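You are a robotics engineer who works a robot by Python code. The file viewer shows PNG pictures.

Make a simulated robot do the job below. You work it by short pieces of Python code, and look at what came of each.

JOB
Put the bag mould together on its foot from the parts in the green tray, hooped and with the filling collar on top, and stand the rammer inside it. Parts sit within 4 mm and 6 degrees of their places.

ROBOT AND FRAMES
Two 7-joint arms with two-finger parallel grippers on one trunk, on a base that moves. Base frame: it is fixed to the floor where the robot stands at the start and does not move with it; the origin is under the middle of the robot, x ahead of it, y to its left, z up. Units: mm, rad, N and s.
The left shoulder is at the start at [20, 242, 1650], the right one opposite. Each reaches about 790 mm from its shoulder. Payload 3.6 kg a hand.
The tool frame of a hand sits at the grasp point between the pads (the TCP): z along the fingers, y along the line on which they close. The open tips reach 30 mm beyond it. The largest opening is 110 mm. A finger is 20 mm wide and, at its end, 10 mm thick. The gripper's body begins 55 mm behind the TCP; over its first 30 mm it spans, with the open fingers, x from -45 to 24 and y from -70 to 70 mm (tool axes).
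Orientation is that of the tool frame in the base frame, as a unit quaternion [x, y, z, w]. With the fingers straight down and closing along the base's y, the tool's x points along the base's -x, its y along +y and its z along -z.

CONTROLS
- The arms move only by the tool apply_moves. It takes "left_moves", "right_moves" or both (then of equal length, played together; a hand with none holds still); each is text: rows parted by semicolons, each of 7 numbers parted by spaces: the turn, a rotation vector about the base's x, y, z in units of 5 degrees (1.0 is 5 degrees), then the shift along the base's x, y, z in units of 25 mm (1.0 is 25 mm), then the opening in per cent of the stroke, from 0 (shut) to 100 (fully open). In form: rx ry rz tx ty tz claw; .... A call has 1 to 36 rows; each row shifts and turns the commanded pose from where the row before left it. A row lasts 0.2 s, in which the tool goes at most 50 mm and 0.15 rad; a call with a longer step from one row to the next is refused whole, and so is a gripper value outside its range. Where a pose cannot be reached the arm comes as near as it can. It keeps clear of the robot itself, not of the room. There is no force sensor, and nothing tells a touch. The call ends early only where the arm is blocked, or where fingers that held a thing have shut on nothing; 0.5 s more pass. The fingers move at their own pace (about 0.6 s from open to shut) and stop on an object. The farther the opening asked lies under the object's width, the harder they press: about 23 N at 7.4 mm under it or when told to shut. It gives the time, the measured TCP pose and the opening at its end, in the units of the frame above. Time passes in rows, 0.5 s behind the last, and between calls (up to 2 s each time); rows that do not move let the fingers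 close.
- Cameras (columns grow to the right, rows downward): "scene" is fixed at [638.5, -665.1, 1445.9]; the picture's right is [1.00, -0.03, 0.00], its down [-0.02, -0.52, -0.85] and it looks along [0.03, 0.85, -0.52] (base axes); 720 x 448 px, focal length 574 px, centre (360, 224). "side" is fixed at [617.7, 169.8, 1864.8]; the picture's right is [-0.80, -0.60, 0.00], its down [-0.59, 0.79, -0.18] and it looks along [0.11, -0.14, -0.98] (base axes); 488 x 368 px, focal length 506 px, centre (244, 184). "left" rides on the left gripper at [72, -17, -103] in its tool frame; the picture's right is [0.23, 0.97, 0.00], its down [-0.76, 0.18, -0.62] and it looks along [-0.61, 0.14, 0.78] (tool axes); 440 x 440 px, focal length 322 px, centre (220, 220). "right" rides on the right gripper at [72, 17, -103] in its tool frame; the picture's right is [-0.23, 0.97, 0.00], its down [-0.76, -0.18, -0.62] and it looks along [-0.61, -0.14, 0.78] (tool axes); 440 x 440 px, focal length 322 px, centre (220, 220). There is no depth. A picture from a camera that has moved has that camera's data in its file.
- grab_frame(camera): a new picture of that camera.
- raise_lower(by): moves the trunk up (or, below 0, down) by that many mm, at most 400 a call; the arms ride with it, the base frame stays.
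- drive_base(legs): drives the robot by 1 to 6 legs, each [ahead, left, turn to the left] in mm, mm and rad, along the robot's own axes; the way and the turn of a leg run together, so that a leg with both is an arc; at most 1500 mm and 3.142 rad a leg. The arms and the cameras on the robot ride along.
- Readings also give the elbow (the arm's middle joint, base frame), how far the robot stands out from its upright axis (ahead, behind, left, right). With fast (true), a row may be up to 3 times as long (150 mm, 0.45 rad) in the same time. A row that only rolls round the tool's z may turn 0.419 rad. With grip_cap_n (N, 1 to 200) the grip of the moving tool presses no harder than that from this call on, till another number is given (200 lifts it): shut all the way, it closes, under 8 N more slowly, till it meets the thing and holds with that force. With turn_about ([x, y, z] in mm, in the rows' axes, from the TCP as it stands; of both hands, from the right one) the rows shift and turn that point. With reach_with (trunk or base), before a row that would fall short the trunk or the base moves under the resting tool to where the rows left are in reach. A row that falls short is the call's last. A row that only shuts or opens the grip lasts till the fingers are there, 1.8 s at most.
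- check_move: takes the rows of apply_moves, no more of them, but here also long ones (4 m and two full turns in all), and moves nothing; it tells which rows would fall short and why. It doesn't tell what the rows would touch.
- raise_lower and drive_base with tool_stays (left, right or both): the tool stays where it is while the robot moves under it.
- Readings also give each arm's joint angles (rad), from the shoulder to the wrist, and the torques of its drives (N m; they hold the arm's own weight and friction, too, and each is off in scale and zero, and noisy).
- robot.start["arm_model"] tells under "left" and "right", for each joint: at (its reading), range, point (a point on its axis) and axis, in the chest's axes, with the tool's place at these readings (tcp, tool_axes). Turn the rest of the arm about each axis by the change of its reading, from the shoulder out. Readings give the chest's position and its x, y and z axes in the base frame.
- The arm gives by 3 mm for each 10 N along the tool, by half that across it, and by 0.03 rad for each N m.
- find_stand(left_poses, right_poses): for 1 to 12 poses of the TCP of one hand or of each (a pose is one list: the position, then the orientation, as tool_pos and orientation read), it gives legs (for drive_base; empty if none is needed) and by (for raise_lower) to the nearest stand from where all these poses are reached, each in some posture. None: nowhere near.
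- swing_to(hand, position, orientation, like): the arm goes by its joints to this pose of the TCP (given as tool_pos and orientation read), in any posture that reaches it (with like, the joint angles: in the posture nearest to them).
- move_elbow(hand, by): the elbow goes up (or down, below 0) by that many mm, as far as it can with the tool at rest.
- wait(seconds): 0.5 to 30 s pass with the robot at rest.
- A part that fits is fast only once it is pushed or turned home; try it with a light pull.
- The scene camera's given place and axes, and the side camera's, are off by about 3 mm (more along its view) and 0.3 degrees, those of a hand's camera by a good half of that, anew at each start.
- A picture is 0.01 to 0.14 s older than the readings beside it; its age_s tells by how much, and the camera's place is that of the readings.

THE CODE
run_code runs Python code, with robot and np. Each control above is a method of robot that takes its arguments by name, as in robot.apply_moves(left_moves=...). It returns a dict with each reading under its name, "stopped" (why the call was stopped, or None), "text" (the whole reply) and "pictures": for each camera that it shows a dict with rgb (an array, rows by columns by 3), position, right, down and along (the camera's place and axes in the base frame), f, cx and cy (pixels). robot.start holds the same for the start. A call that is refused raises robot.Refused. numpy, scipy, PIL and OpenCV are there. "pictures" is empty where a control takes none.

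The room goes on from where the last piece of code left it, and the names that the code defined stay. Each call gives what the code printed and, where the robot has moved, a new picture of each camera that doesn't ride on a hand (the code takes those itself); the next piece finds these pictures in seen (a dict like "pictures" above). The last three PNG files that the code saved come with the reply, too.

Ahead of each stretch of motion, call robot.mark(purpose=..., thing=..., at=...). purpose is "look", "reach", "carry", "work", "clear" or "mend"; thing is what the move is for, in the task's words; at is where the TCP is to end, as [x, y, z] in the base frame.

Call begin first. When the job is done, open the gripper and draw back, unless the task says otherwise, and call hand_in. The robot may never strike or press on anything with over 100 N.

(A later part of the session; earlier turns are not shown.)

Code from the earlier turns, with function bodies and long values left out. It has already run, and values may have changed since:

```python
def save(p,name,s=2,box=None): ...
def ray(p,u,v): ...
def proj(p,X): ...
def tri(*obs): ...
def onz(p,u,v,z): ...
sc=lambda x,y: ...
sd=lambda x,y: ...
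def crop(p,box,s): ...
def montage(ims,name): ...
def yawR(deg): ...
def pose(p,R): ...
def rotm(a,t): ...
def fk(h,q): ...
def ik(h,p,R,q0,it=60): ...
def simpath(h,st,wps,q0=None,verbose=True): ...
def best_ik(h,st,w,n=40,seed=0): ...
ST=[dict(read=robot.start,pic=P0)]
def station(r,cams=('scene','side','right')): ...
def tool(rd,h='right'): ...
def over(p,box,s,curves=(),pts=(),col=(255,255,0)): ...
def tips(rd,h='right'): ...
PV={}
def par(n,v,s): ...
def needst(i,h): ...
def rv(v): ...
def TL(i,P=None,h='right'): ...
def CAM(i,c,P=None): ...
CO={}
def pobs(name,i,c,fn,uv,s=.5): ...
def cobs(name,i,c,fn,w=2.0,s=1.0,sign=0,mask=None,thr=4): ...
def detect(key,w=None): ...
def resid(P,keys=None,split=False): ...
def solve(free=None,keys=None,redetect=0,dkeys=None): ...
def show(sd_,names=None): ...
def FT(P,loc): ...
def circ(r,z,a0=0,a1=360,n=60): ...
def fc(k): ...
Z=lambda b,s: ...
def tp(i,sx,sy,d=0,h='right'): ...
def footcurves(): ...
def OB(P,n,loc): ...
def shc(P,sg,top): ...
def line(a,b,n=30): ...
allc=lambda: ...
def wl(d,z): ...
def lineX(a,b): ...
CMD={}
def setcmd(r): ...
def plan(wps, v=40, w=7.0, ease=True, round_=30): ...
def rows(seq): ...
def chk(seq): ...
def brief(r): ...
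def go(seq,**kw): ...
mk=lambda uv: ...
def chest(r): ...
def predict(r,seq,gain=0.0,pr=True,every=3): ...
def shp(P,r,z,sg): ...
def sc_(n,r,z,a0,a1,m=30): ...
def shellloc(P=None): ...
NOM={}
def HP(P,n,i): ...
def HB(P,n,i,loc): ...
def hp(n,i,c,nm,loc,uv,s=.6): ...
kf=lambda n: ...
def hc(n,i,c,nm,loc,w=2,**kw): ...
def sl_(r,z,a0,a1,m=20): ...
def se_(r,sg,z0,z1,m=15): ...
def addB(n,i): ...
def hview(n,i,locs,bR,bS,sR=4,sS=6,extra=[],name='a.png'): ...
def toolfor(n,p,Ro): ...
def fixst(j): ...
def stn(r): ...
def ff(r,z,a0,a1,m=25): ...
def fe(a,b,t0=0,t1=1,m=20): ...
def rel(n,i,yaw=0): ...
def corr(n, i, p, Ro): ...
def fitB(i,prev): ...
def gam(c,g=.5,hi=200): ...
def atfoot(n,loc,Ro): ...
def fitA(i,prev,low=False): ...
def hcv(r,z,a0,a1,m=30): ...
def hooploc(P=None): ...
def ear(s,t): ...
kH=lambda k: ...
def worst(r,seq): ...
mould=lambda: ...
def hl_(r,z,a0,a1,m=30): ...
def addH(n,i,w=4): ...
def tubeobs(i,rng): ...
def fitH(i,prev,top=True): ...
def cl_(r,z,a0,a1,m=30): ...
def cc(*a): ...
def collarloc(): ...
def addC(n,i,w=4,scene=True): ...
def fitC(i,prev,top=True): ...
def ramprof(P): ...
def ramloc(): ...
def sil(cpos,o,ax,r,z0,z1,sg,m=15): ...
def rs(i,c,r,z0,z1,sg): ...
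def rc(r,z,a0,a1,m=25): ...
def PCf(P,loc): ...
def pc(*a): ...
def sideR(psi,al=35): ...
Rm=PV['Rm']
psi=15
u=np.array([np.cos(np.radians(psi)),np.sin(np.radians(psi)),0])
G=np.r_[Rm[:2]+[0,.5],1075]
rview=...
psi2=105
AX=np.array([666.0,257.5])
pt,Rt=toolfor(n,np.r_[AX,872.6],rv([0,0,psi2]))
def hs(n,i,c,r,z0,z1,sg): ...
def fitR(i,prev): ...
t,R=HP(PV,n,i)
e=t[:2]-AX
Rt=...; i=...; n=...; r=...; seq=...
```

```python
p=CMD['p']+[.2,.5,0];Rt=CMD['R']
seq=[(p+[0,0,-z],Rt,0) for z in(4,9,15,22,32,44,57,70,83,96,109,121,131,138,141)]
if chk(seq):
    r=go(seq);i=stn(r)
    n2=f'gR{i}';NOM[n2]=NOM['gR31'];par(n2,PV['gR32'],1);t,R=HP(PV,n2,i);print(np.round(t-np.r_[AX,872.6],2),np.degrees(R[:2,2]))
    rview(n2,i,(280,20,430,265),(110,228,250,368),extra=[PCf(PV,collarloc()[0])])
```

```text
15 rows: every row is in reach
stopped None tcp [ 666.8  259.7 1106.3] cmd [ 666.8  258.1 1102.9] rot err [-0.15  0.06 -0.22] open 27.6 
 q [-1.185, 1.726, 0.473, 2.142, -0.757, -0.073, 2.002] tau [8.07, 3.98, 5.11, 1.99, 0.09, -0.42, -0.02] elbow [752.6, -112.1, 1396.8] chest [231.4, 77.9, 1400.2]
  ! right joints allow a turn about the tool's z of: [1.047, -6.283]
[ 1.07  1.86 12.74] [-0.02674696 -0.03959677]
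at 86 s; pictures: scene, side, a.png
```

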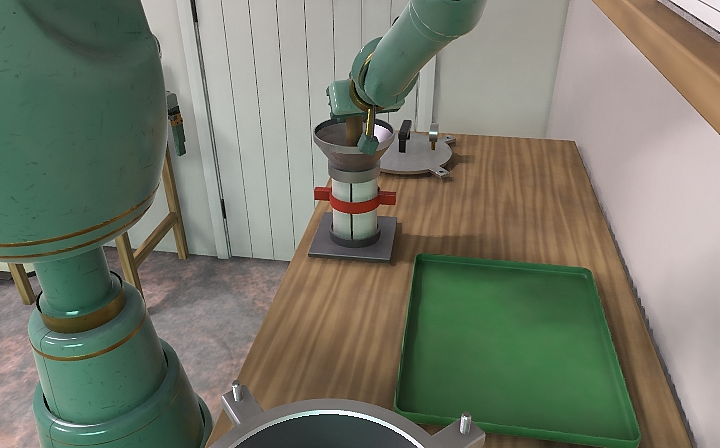

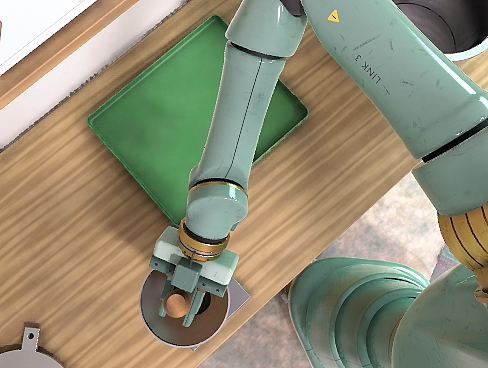

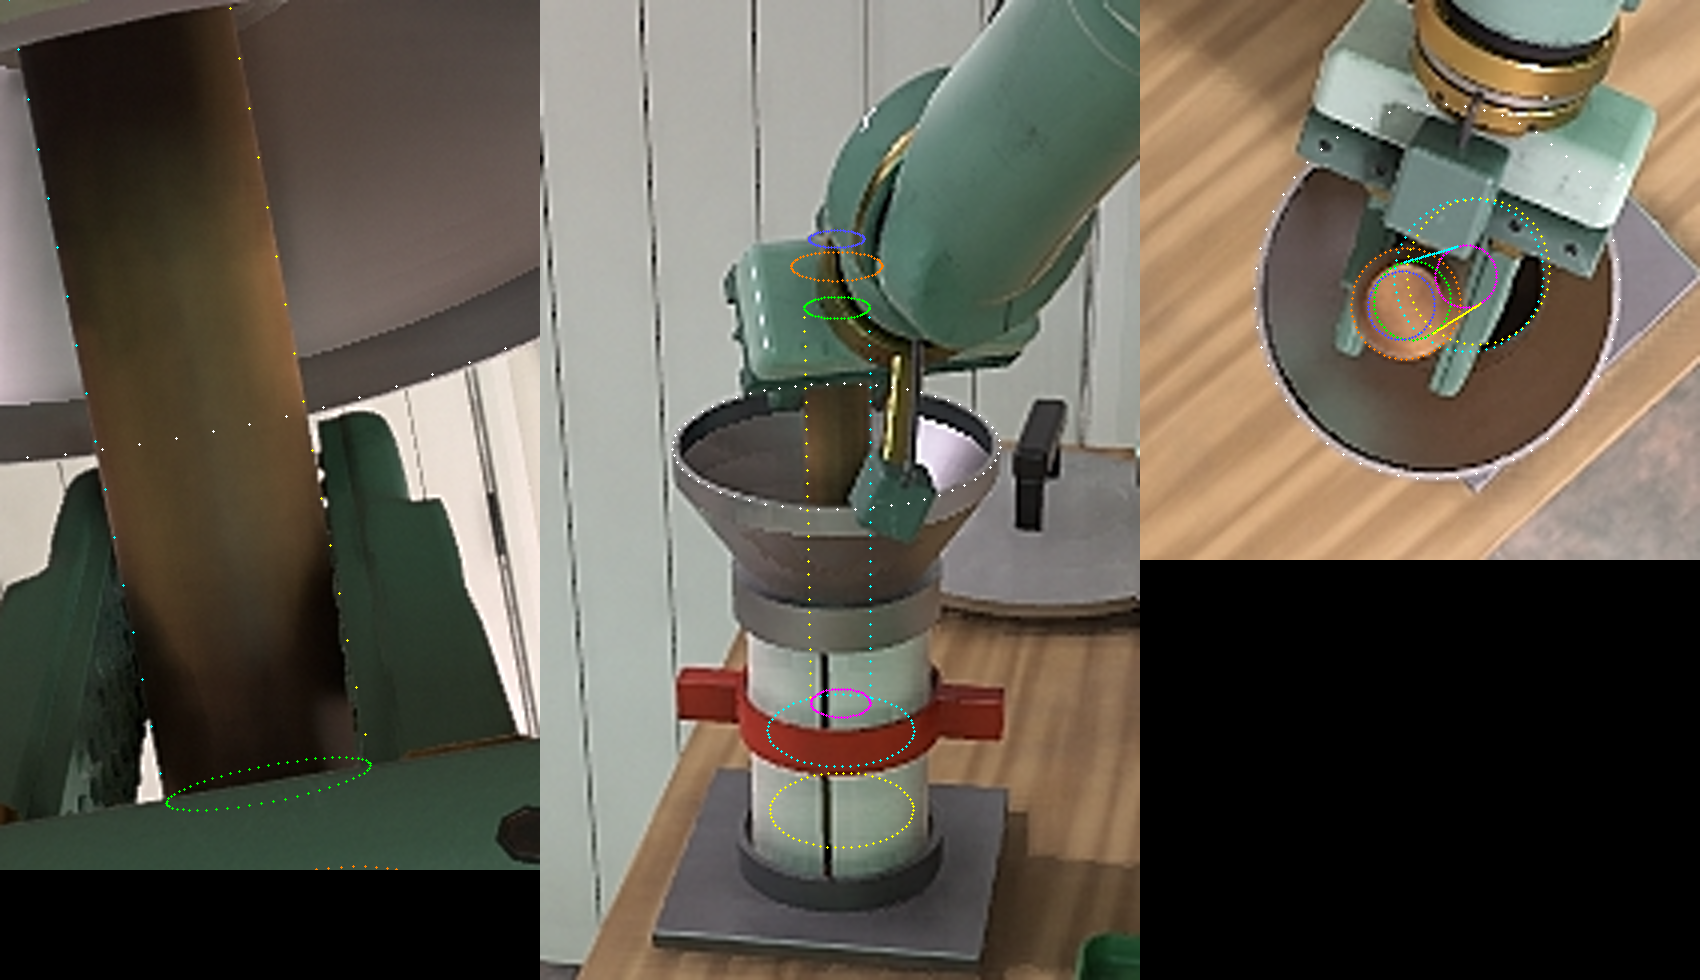

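```python
p=CMD['p']+[-.8,-1.3,0]
seq=[(p+[0,0,-z],Rt,0) for z in(3,7,11,13.5)]
if chk(seq):
    r=go(seq);i=stn(r)
    n2=f'gR{i}';NOM[n2]=NOM['gR31'];par(n2,PV['gR32'],1);t,R=HP(PV,n2,i);print(np.round(t-np.r_[AX,872.6],2),np.degrees(R[:2,2]))
    rview(n2,i,(280,20,430,265),(110,228,250,368),extra=[PCf(PV,collarloc()[0])])
```

```text
4 rows: every row is in reach
stopped None tcp [ 666.9  257.2 1096.5] cmd [ 666.   256.8 1089.4] rot err [ 0.42 -0.05 -0.22] open 27.6 
 q [-1.136, 1.806, 0.34, 2.112, -1.288, -0.195, 2.613] tau [3.46, 3.97, 0.61, 0.67, -0.01, 0.87, 0.02] elbow [757.0, -93.4, 1407.7] chest [229.3, 75.2, 1399.8]
  ! right joints allow a turn about the tool's z of: [0.349, -6.283]
[1.4  1.47 1.96] [-0.17215485 -0.53355391]
at 87 s; pictures: scene, side, a.png
```

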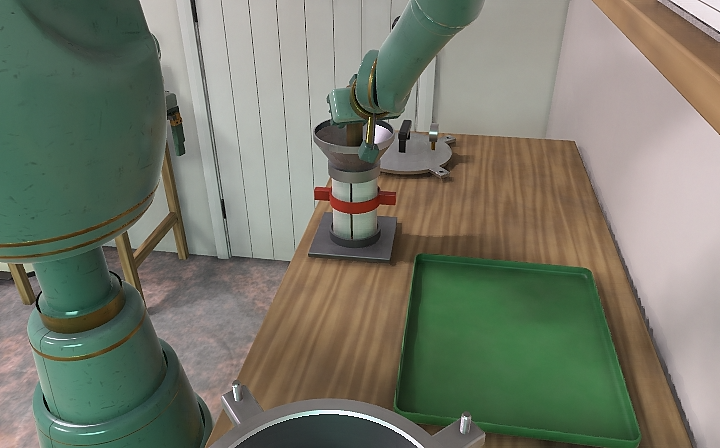

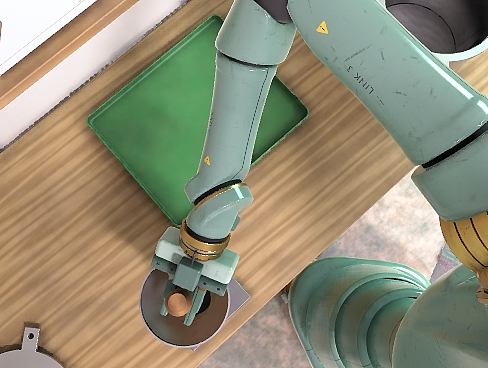

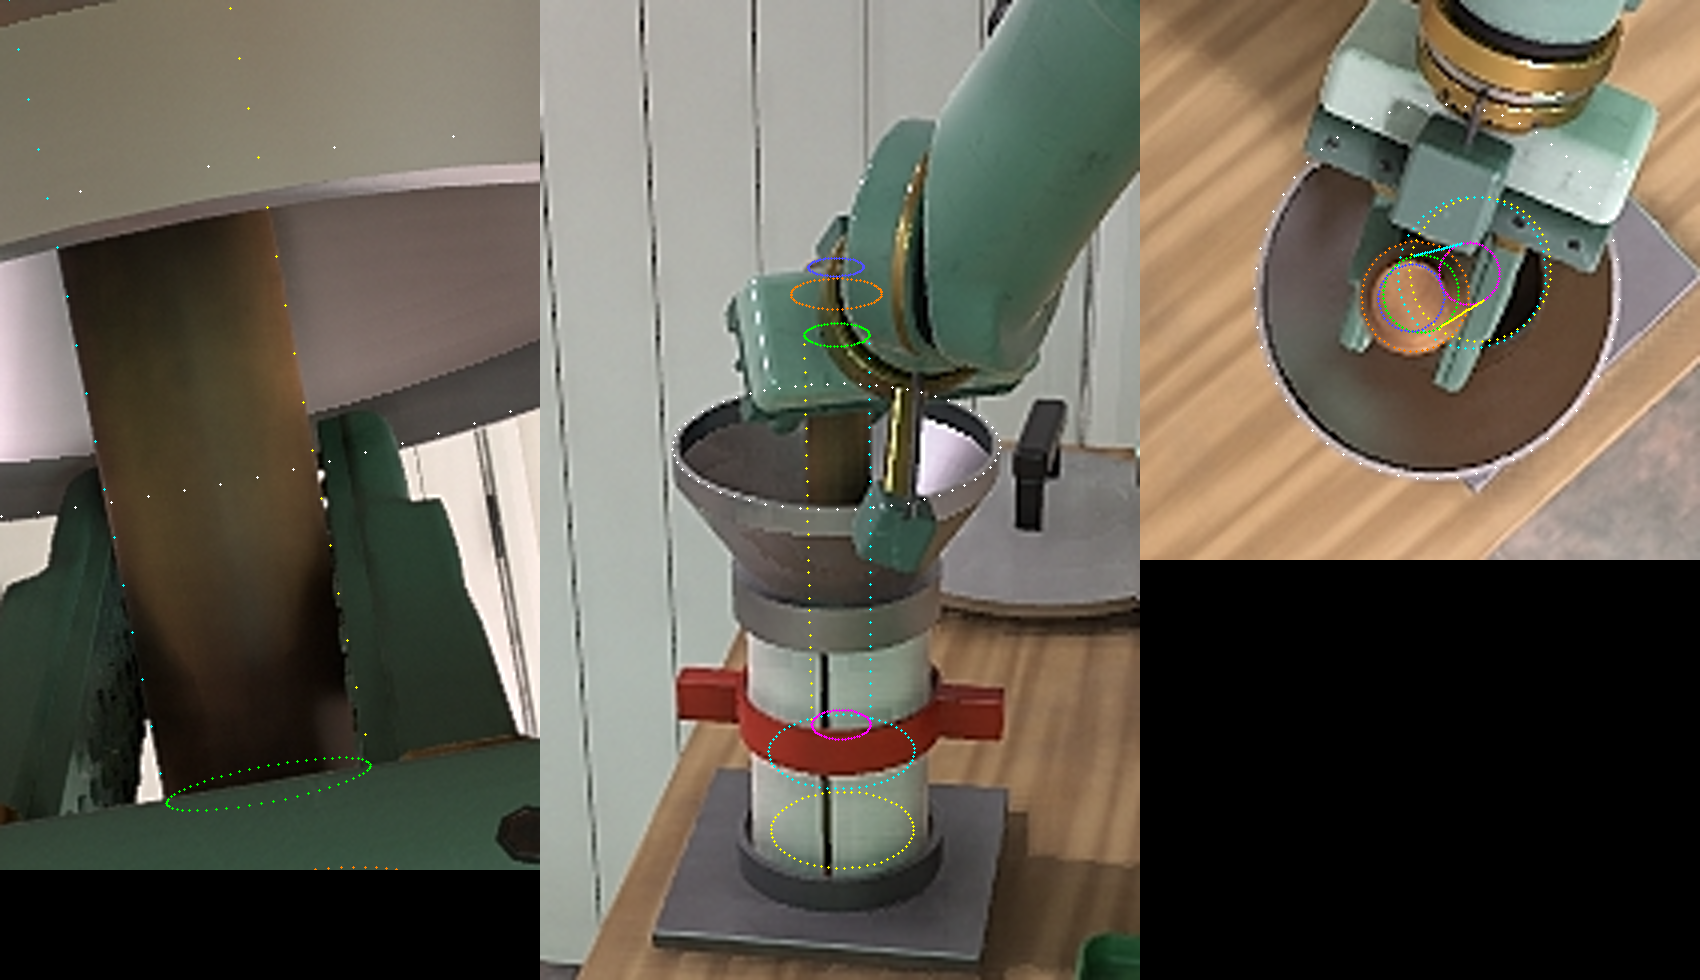

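```python
p=CMD['p']+[0,0,4.5];u2=np.array([np.cos(np.radians(psi2)),np.sin(np.radians(psi2)),0])
seq=[(p,Rt,0),(p,Rt,58)]+[(p-u2*d+[0,0,z],Rt,g) for d,z,g in[(7,4,62),(24,13,68),(50,27,76),(82,42,86),(115,56,95),(142,66,100),(155,70,100)]]
robot.mark(purpose="clear",thing="rammer",at=seq[-1][0].tolist())
worst(r,seq)
if chk(seq):
    r=go(seq);i=stn(r)
    par('PR',np.r_[AX,873.5,0,0],5)
    def PRf(P,loc): c=P['PR'];return np.atleast_2d(loc)@rv([c[3],c[4],0]).T+c[:3]
    cp=CAM(i,'scene')['position']
    for sg in(-1,1): cobs(f'PRsh{sg}',i,'scene',lambda P,sg=sg:sil(cp,P['PR'][:3],rv([P['PR'][3],P['PR'][4],0])[:,2],13.6,180,235,sg),2.5)
    cobs('PRtop',i,'scene',lambda P:PRf(P,circ(P['rd'][6],P['rd'][7],40,140,10)),2.5);cobs('PRknob',i,'side',lambda P:PRf(P,circ(19.2,259,0,360,30)),2)
    old=PV['PC'].copy()
    cobs('PCout',i,'scene',pc(0,2,-10,65,20),2);cobs('PCout2',i,'scene',pc(0,2,115,190,20),2);cobs('PCbot',i,'scene',pc(6,0,215,325),2);cobs('PCout',i,'side',pc(1,2,0,360,50),1.5,sign=-1)
    show(solve(['PR','PC'],lambda k:k[1]==i,redetect=3));print(old,'knob at',PRf(PV,[0,0,259]))
    cv_=[PRf(PV,x) for x in ramloc()[3:]]+[PCf(PV,collarloc()[0]),footcurves()[5],OB(PV,'PH',hooploc()[4])]
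    montage([over(CAM(i,'scene'),(295,85,425,275),6,cv_),over(CAM(i,'side'),(125,228,265,368),6,cv_)],'a.png')
    d=np.abs(ST[i]['pic']['scene']['rgb'].astype(int)-ST[1]['pic']['scene']['rgb']).astype(np.uint8)
    montage([crop(d,(200,80,720,448),3)],'b.png')
```

```text
worst shelf room [106, 106, 106, 108, 113, 123, 134, 135, 132]
9 rows: every row is in reach
stopped None tcp [ 706.4  107.7 1166.2] cmd [ 706.2  107.1 1163.9] rot err [-0.19 -0.16 -0.32] open 109.7 
 q [-0.918, 0.747, 0.892, 2.222, -1.648, 1.222, 1.831] tau [-0.16, 6.33, 4.66, 3.16, 0.58, -0.2, 0.03] elbow [572.0, -274.2, 1255.8] chest [230.2, 77.0, 1400.5]
  ! right joints allow a turn about the tool's z of: [1.222, -4.712]
PR [666.87, 257.81, 874.75, 0.0, -0.04] +- [4.81, 4.87, 0.93, 1.08, 1.07]
PC [665.15, 257.19, 993.06, -0.15, 0.49] +- [2.31, 1.73, 0.55, 1.36, 1.85]
[ 6.66004985e+02  2.57200585e+02  9.92912852e+02 -1.11112534e-04
  7.45805362e-02] knob at [[ 666.70443797  257.80450767 1133.75068381]]
at 89 s; pictures: scene, side, a.png, b.png
```

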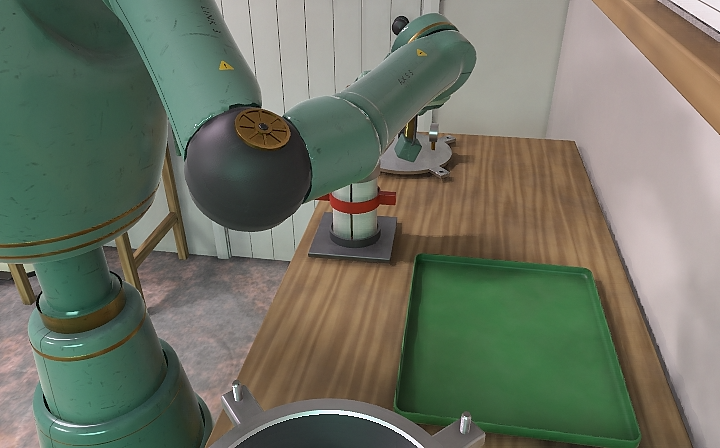

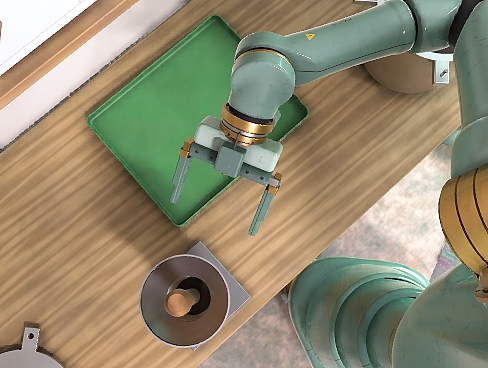

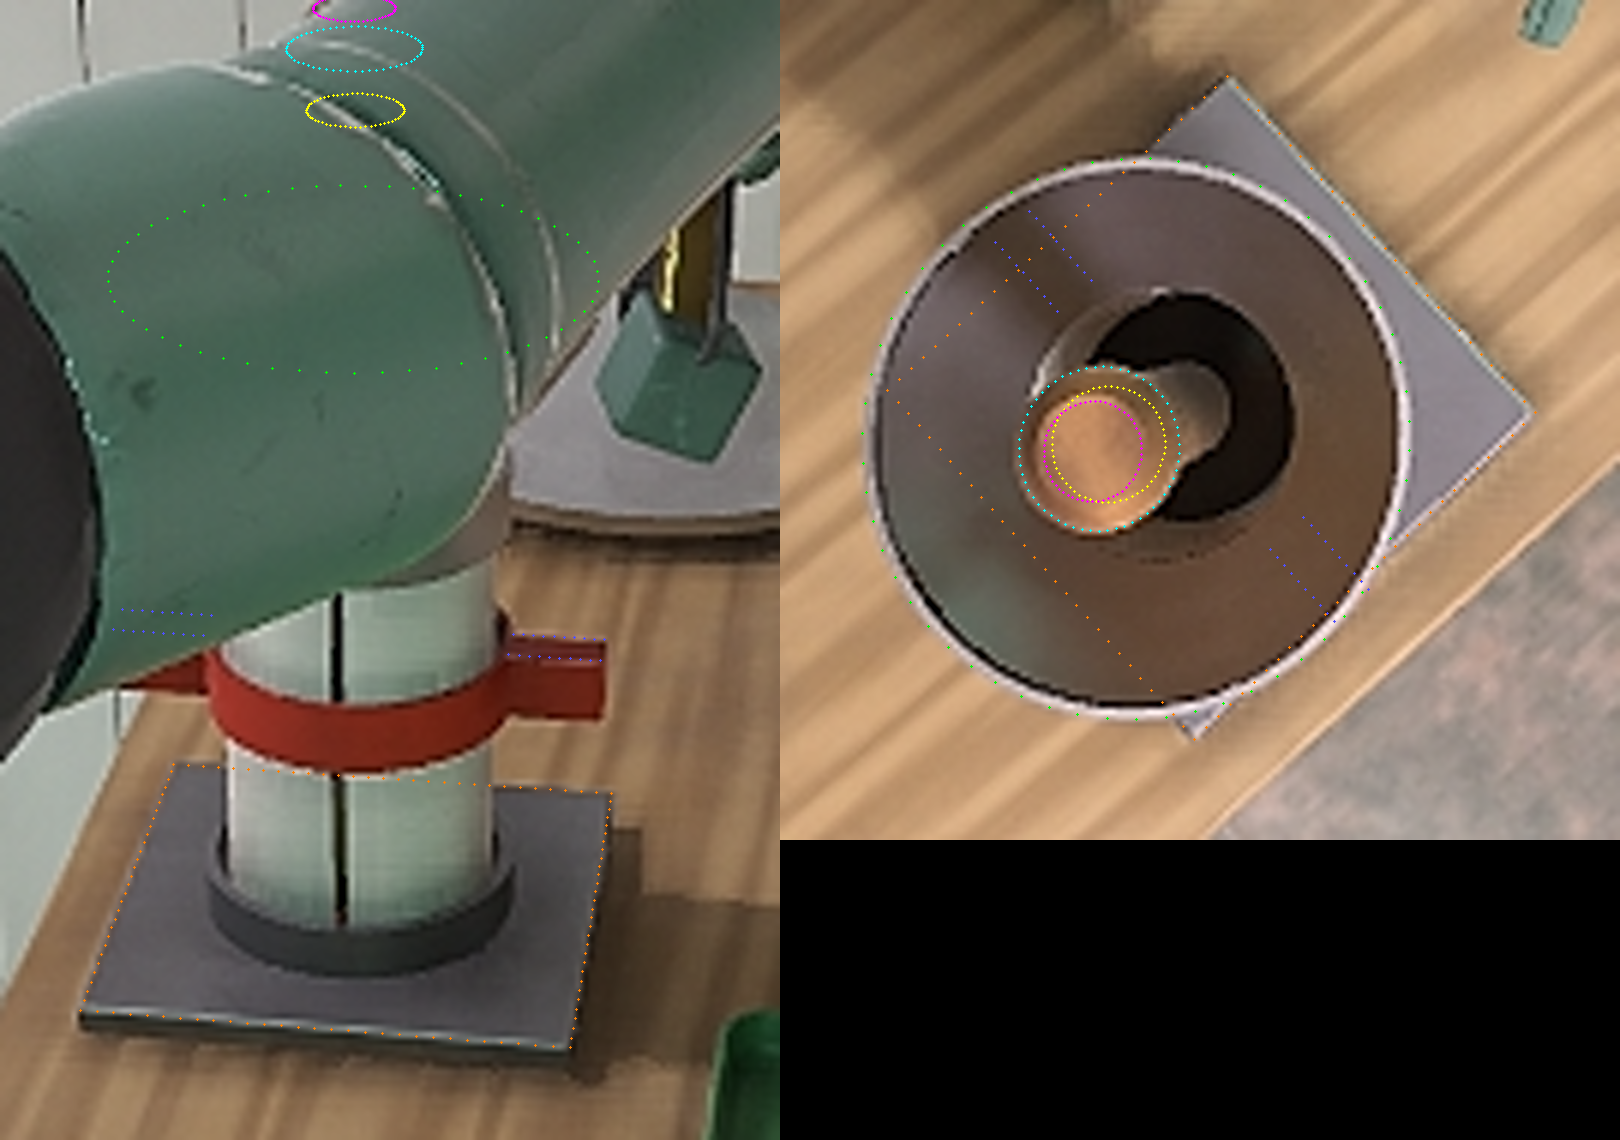

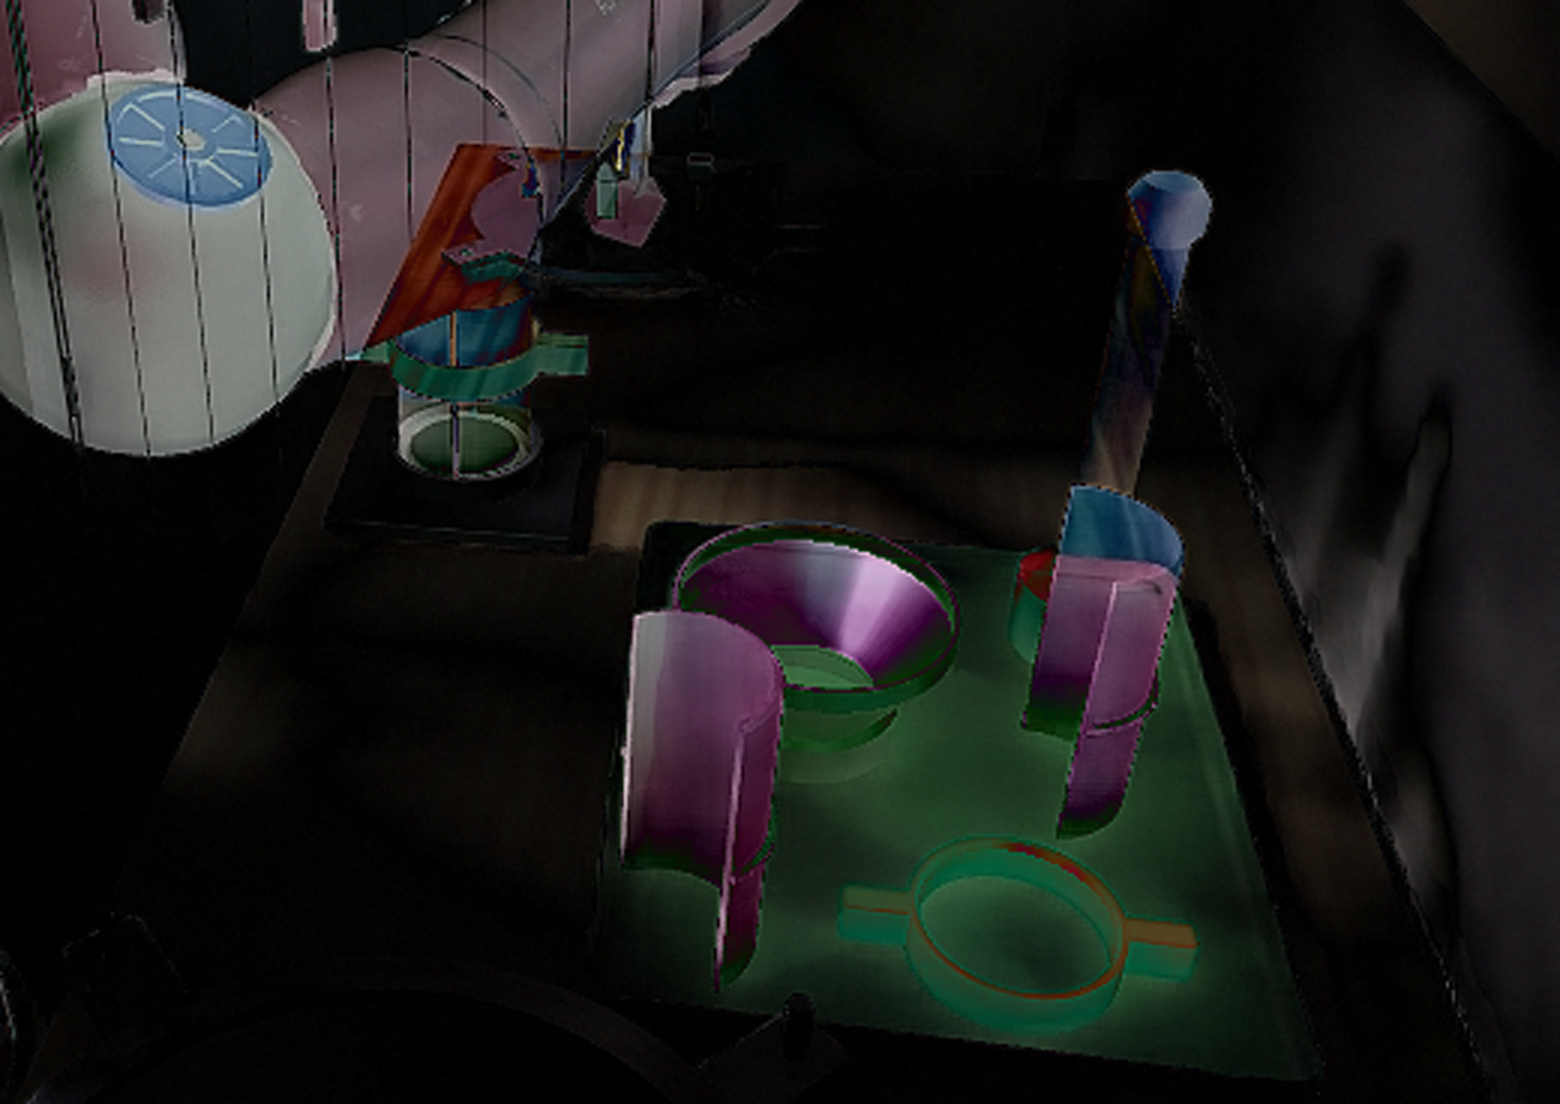

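```python
for k in list(CO):
    if k[1]==i and k[2]=='scene': del CO[k]
PV['PC'][:]=old
cp2=CAM(i,'right')['position']
for sg in(-1,1): cobs(f'PRsh{sg}',i,'right',lambda P,sg=sg:sil(cp2,P['PR'][:3],rv([P['PR'][3],P['PR'][4],0])[:,2],13.8,175,238,sg),4)
cobs('PRtop',i,'right',lambda P:PRf(P,circ(P['rd'][6],P['rd'][7],60,150,10)),4)
cobs('PCout',i,'right',pc(0,2,20,75,20),3);cobs('PCout2',i,'right',pc(0,2,130,200,20),3);cobs('PCin',i,'right',pc(1,2,215,340,30),3)
show(solve(['PR','PC',f'n_right{i}'],lambda k:k[1]==i,redetect=3));print('foot',PV['foot'],'knob',PRf(PV,[0,0,259]))
cv_=[PRf(PV,x) for x in ramloc()[3:]]+[PCf(PV,collarloc()[0])]
montage([over(CAM(i,'right'),(0,0,440,290),3,cv_)],'a.png')
```

```text
PR [666.67, 258.42, 873.48, 0.08, 0.05] +- [1.79, 4.61, 0.67, 1.03, 0.43]
PC [665.86, 256.59, 993.03, -0.7, 0.02] +- [0.39, 0.42, 0.63, 0.17, 0.21]
n_right36 [-0.49, -0.28, 0.02, -0.0, 0.01, 0.02] +- [0.36, 0.52, 0.53, 0.06, 0.06, 0.06]
foot [665.74593209 257.7791383  859.26960115 -10.11051593] knob [[ 666.86908644  258.06474038 1132.47527524]]
at 89 s; pictures: a.png
```

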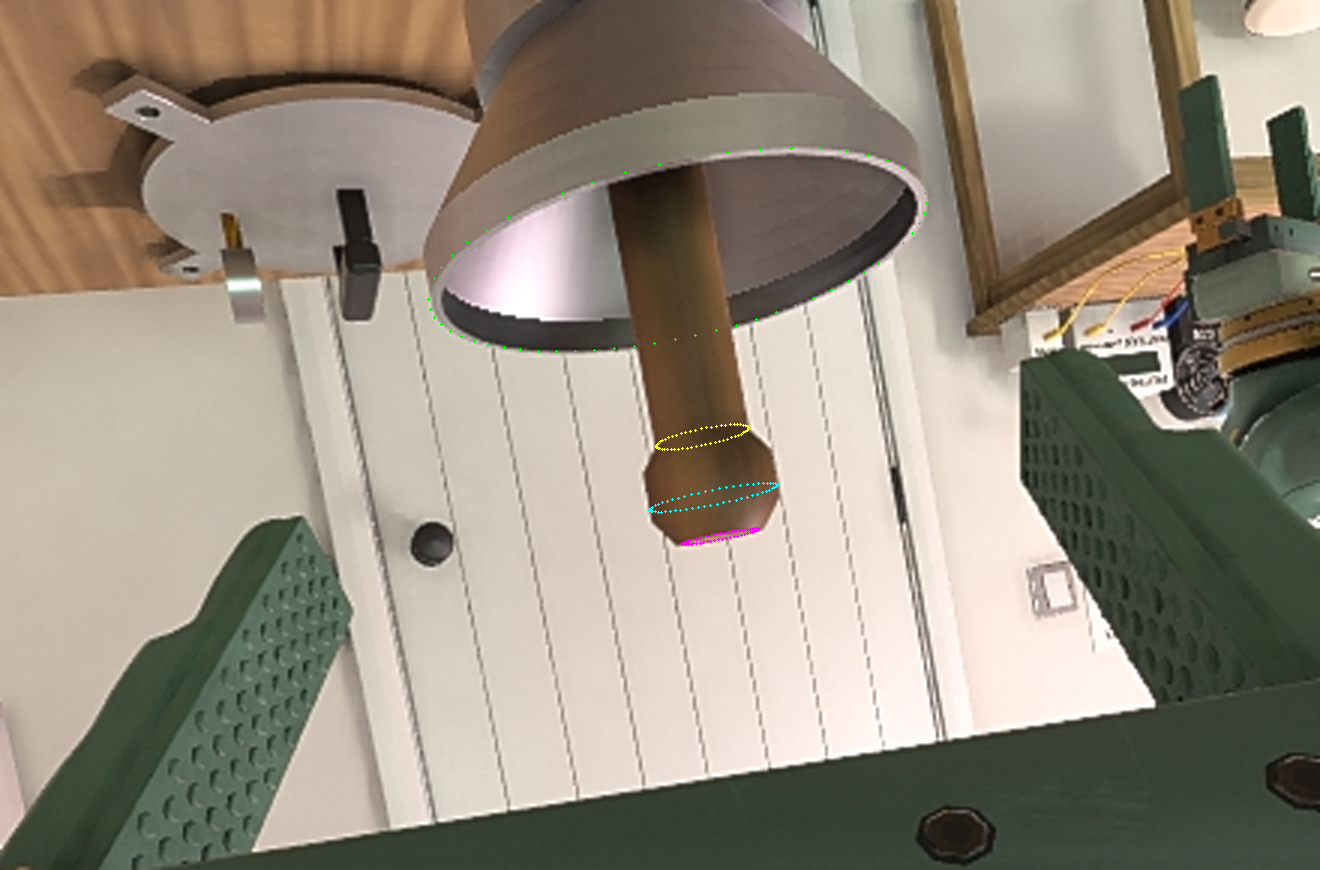

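Request:
hand_in()

```text
Handed in.
```

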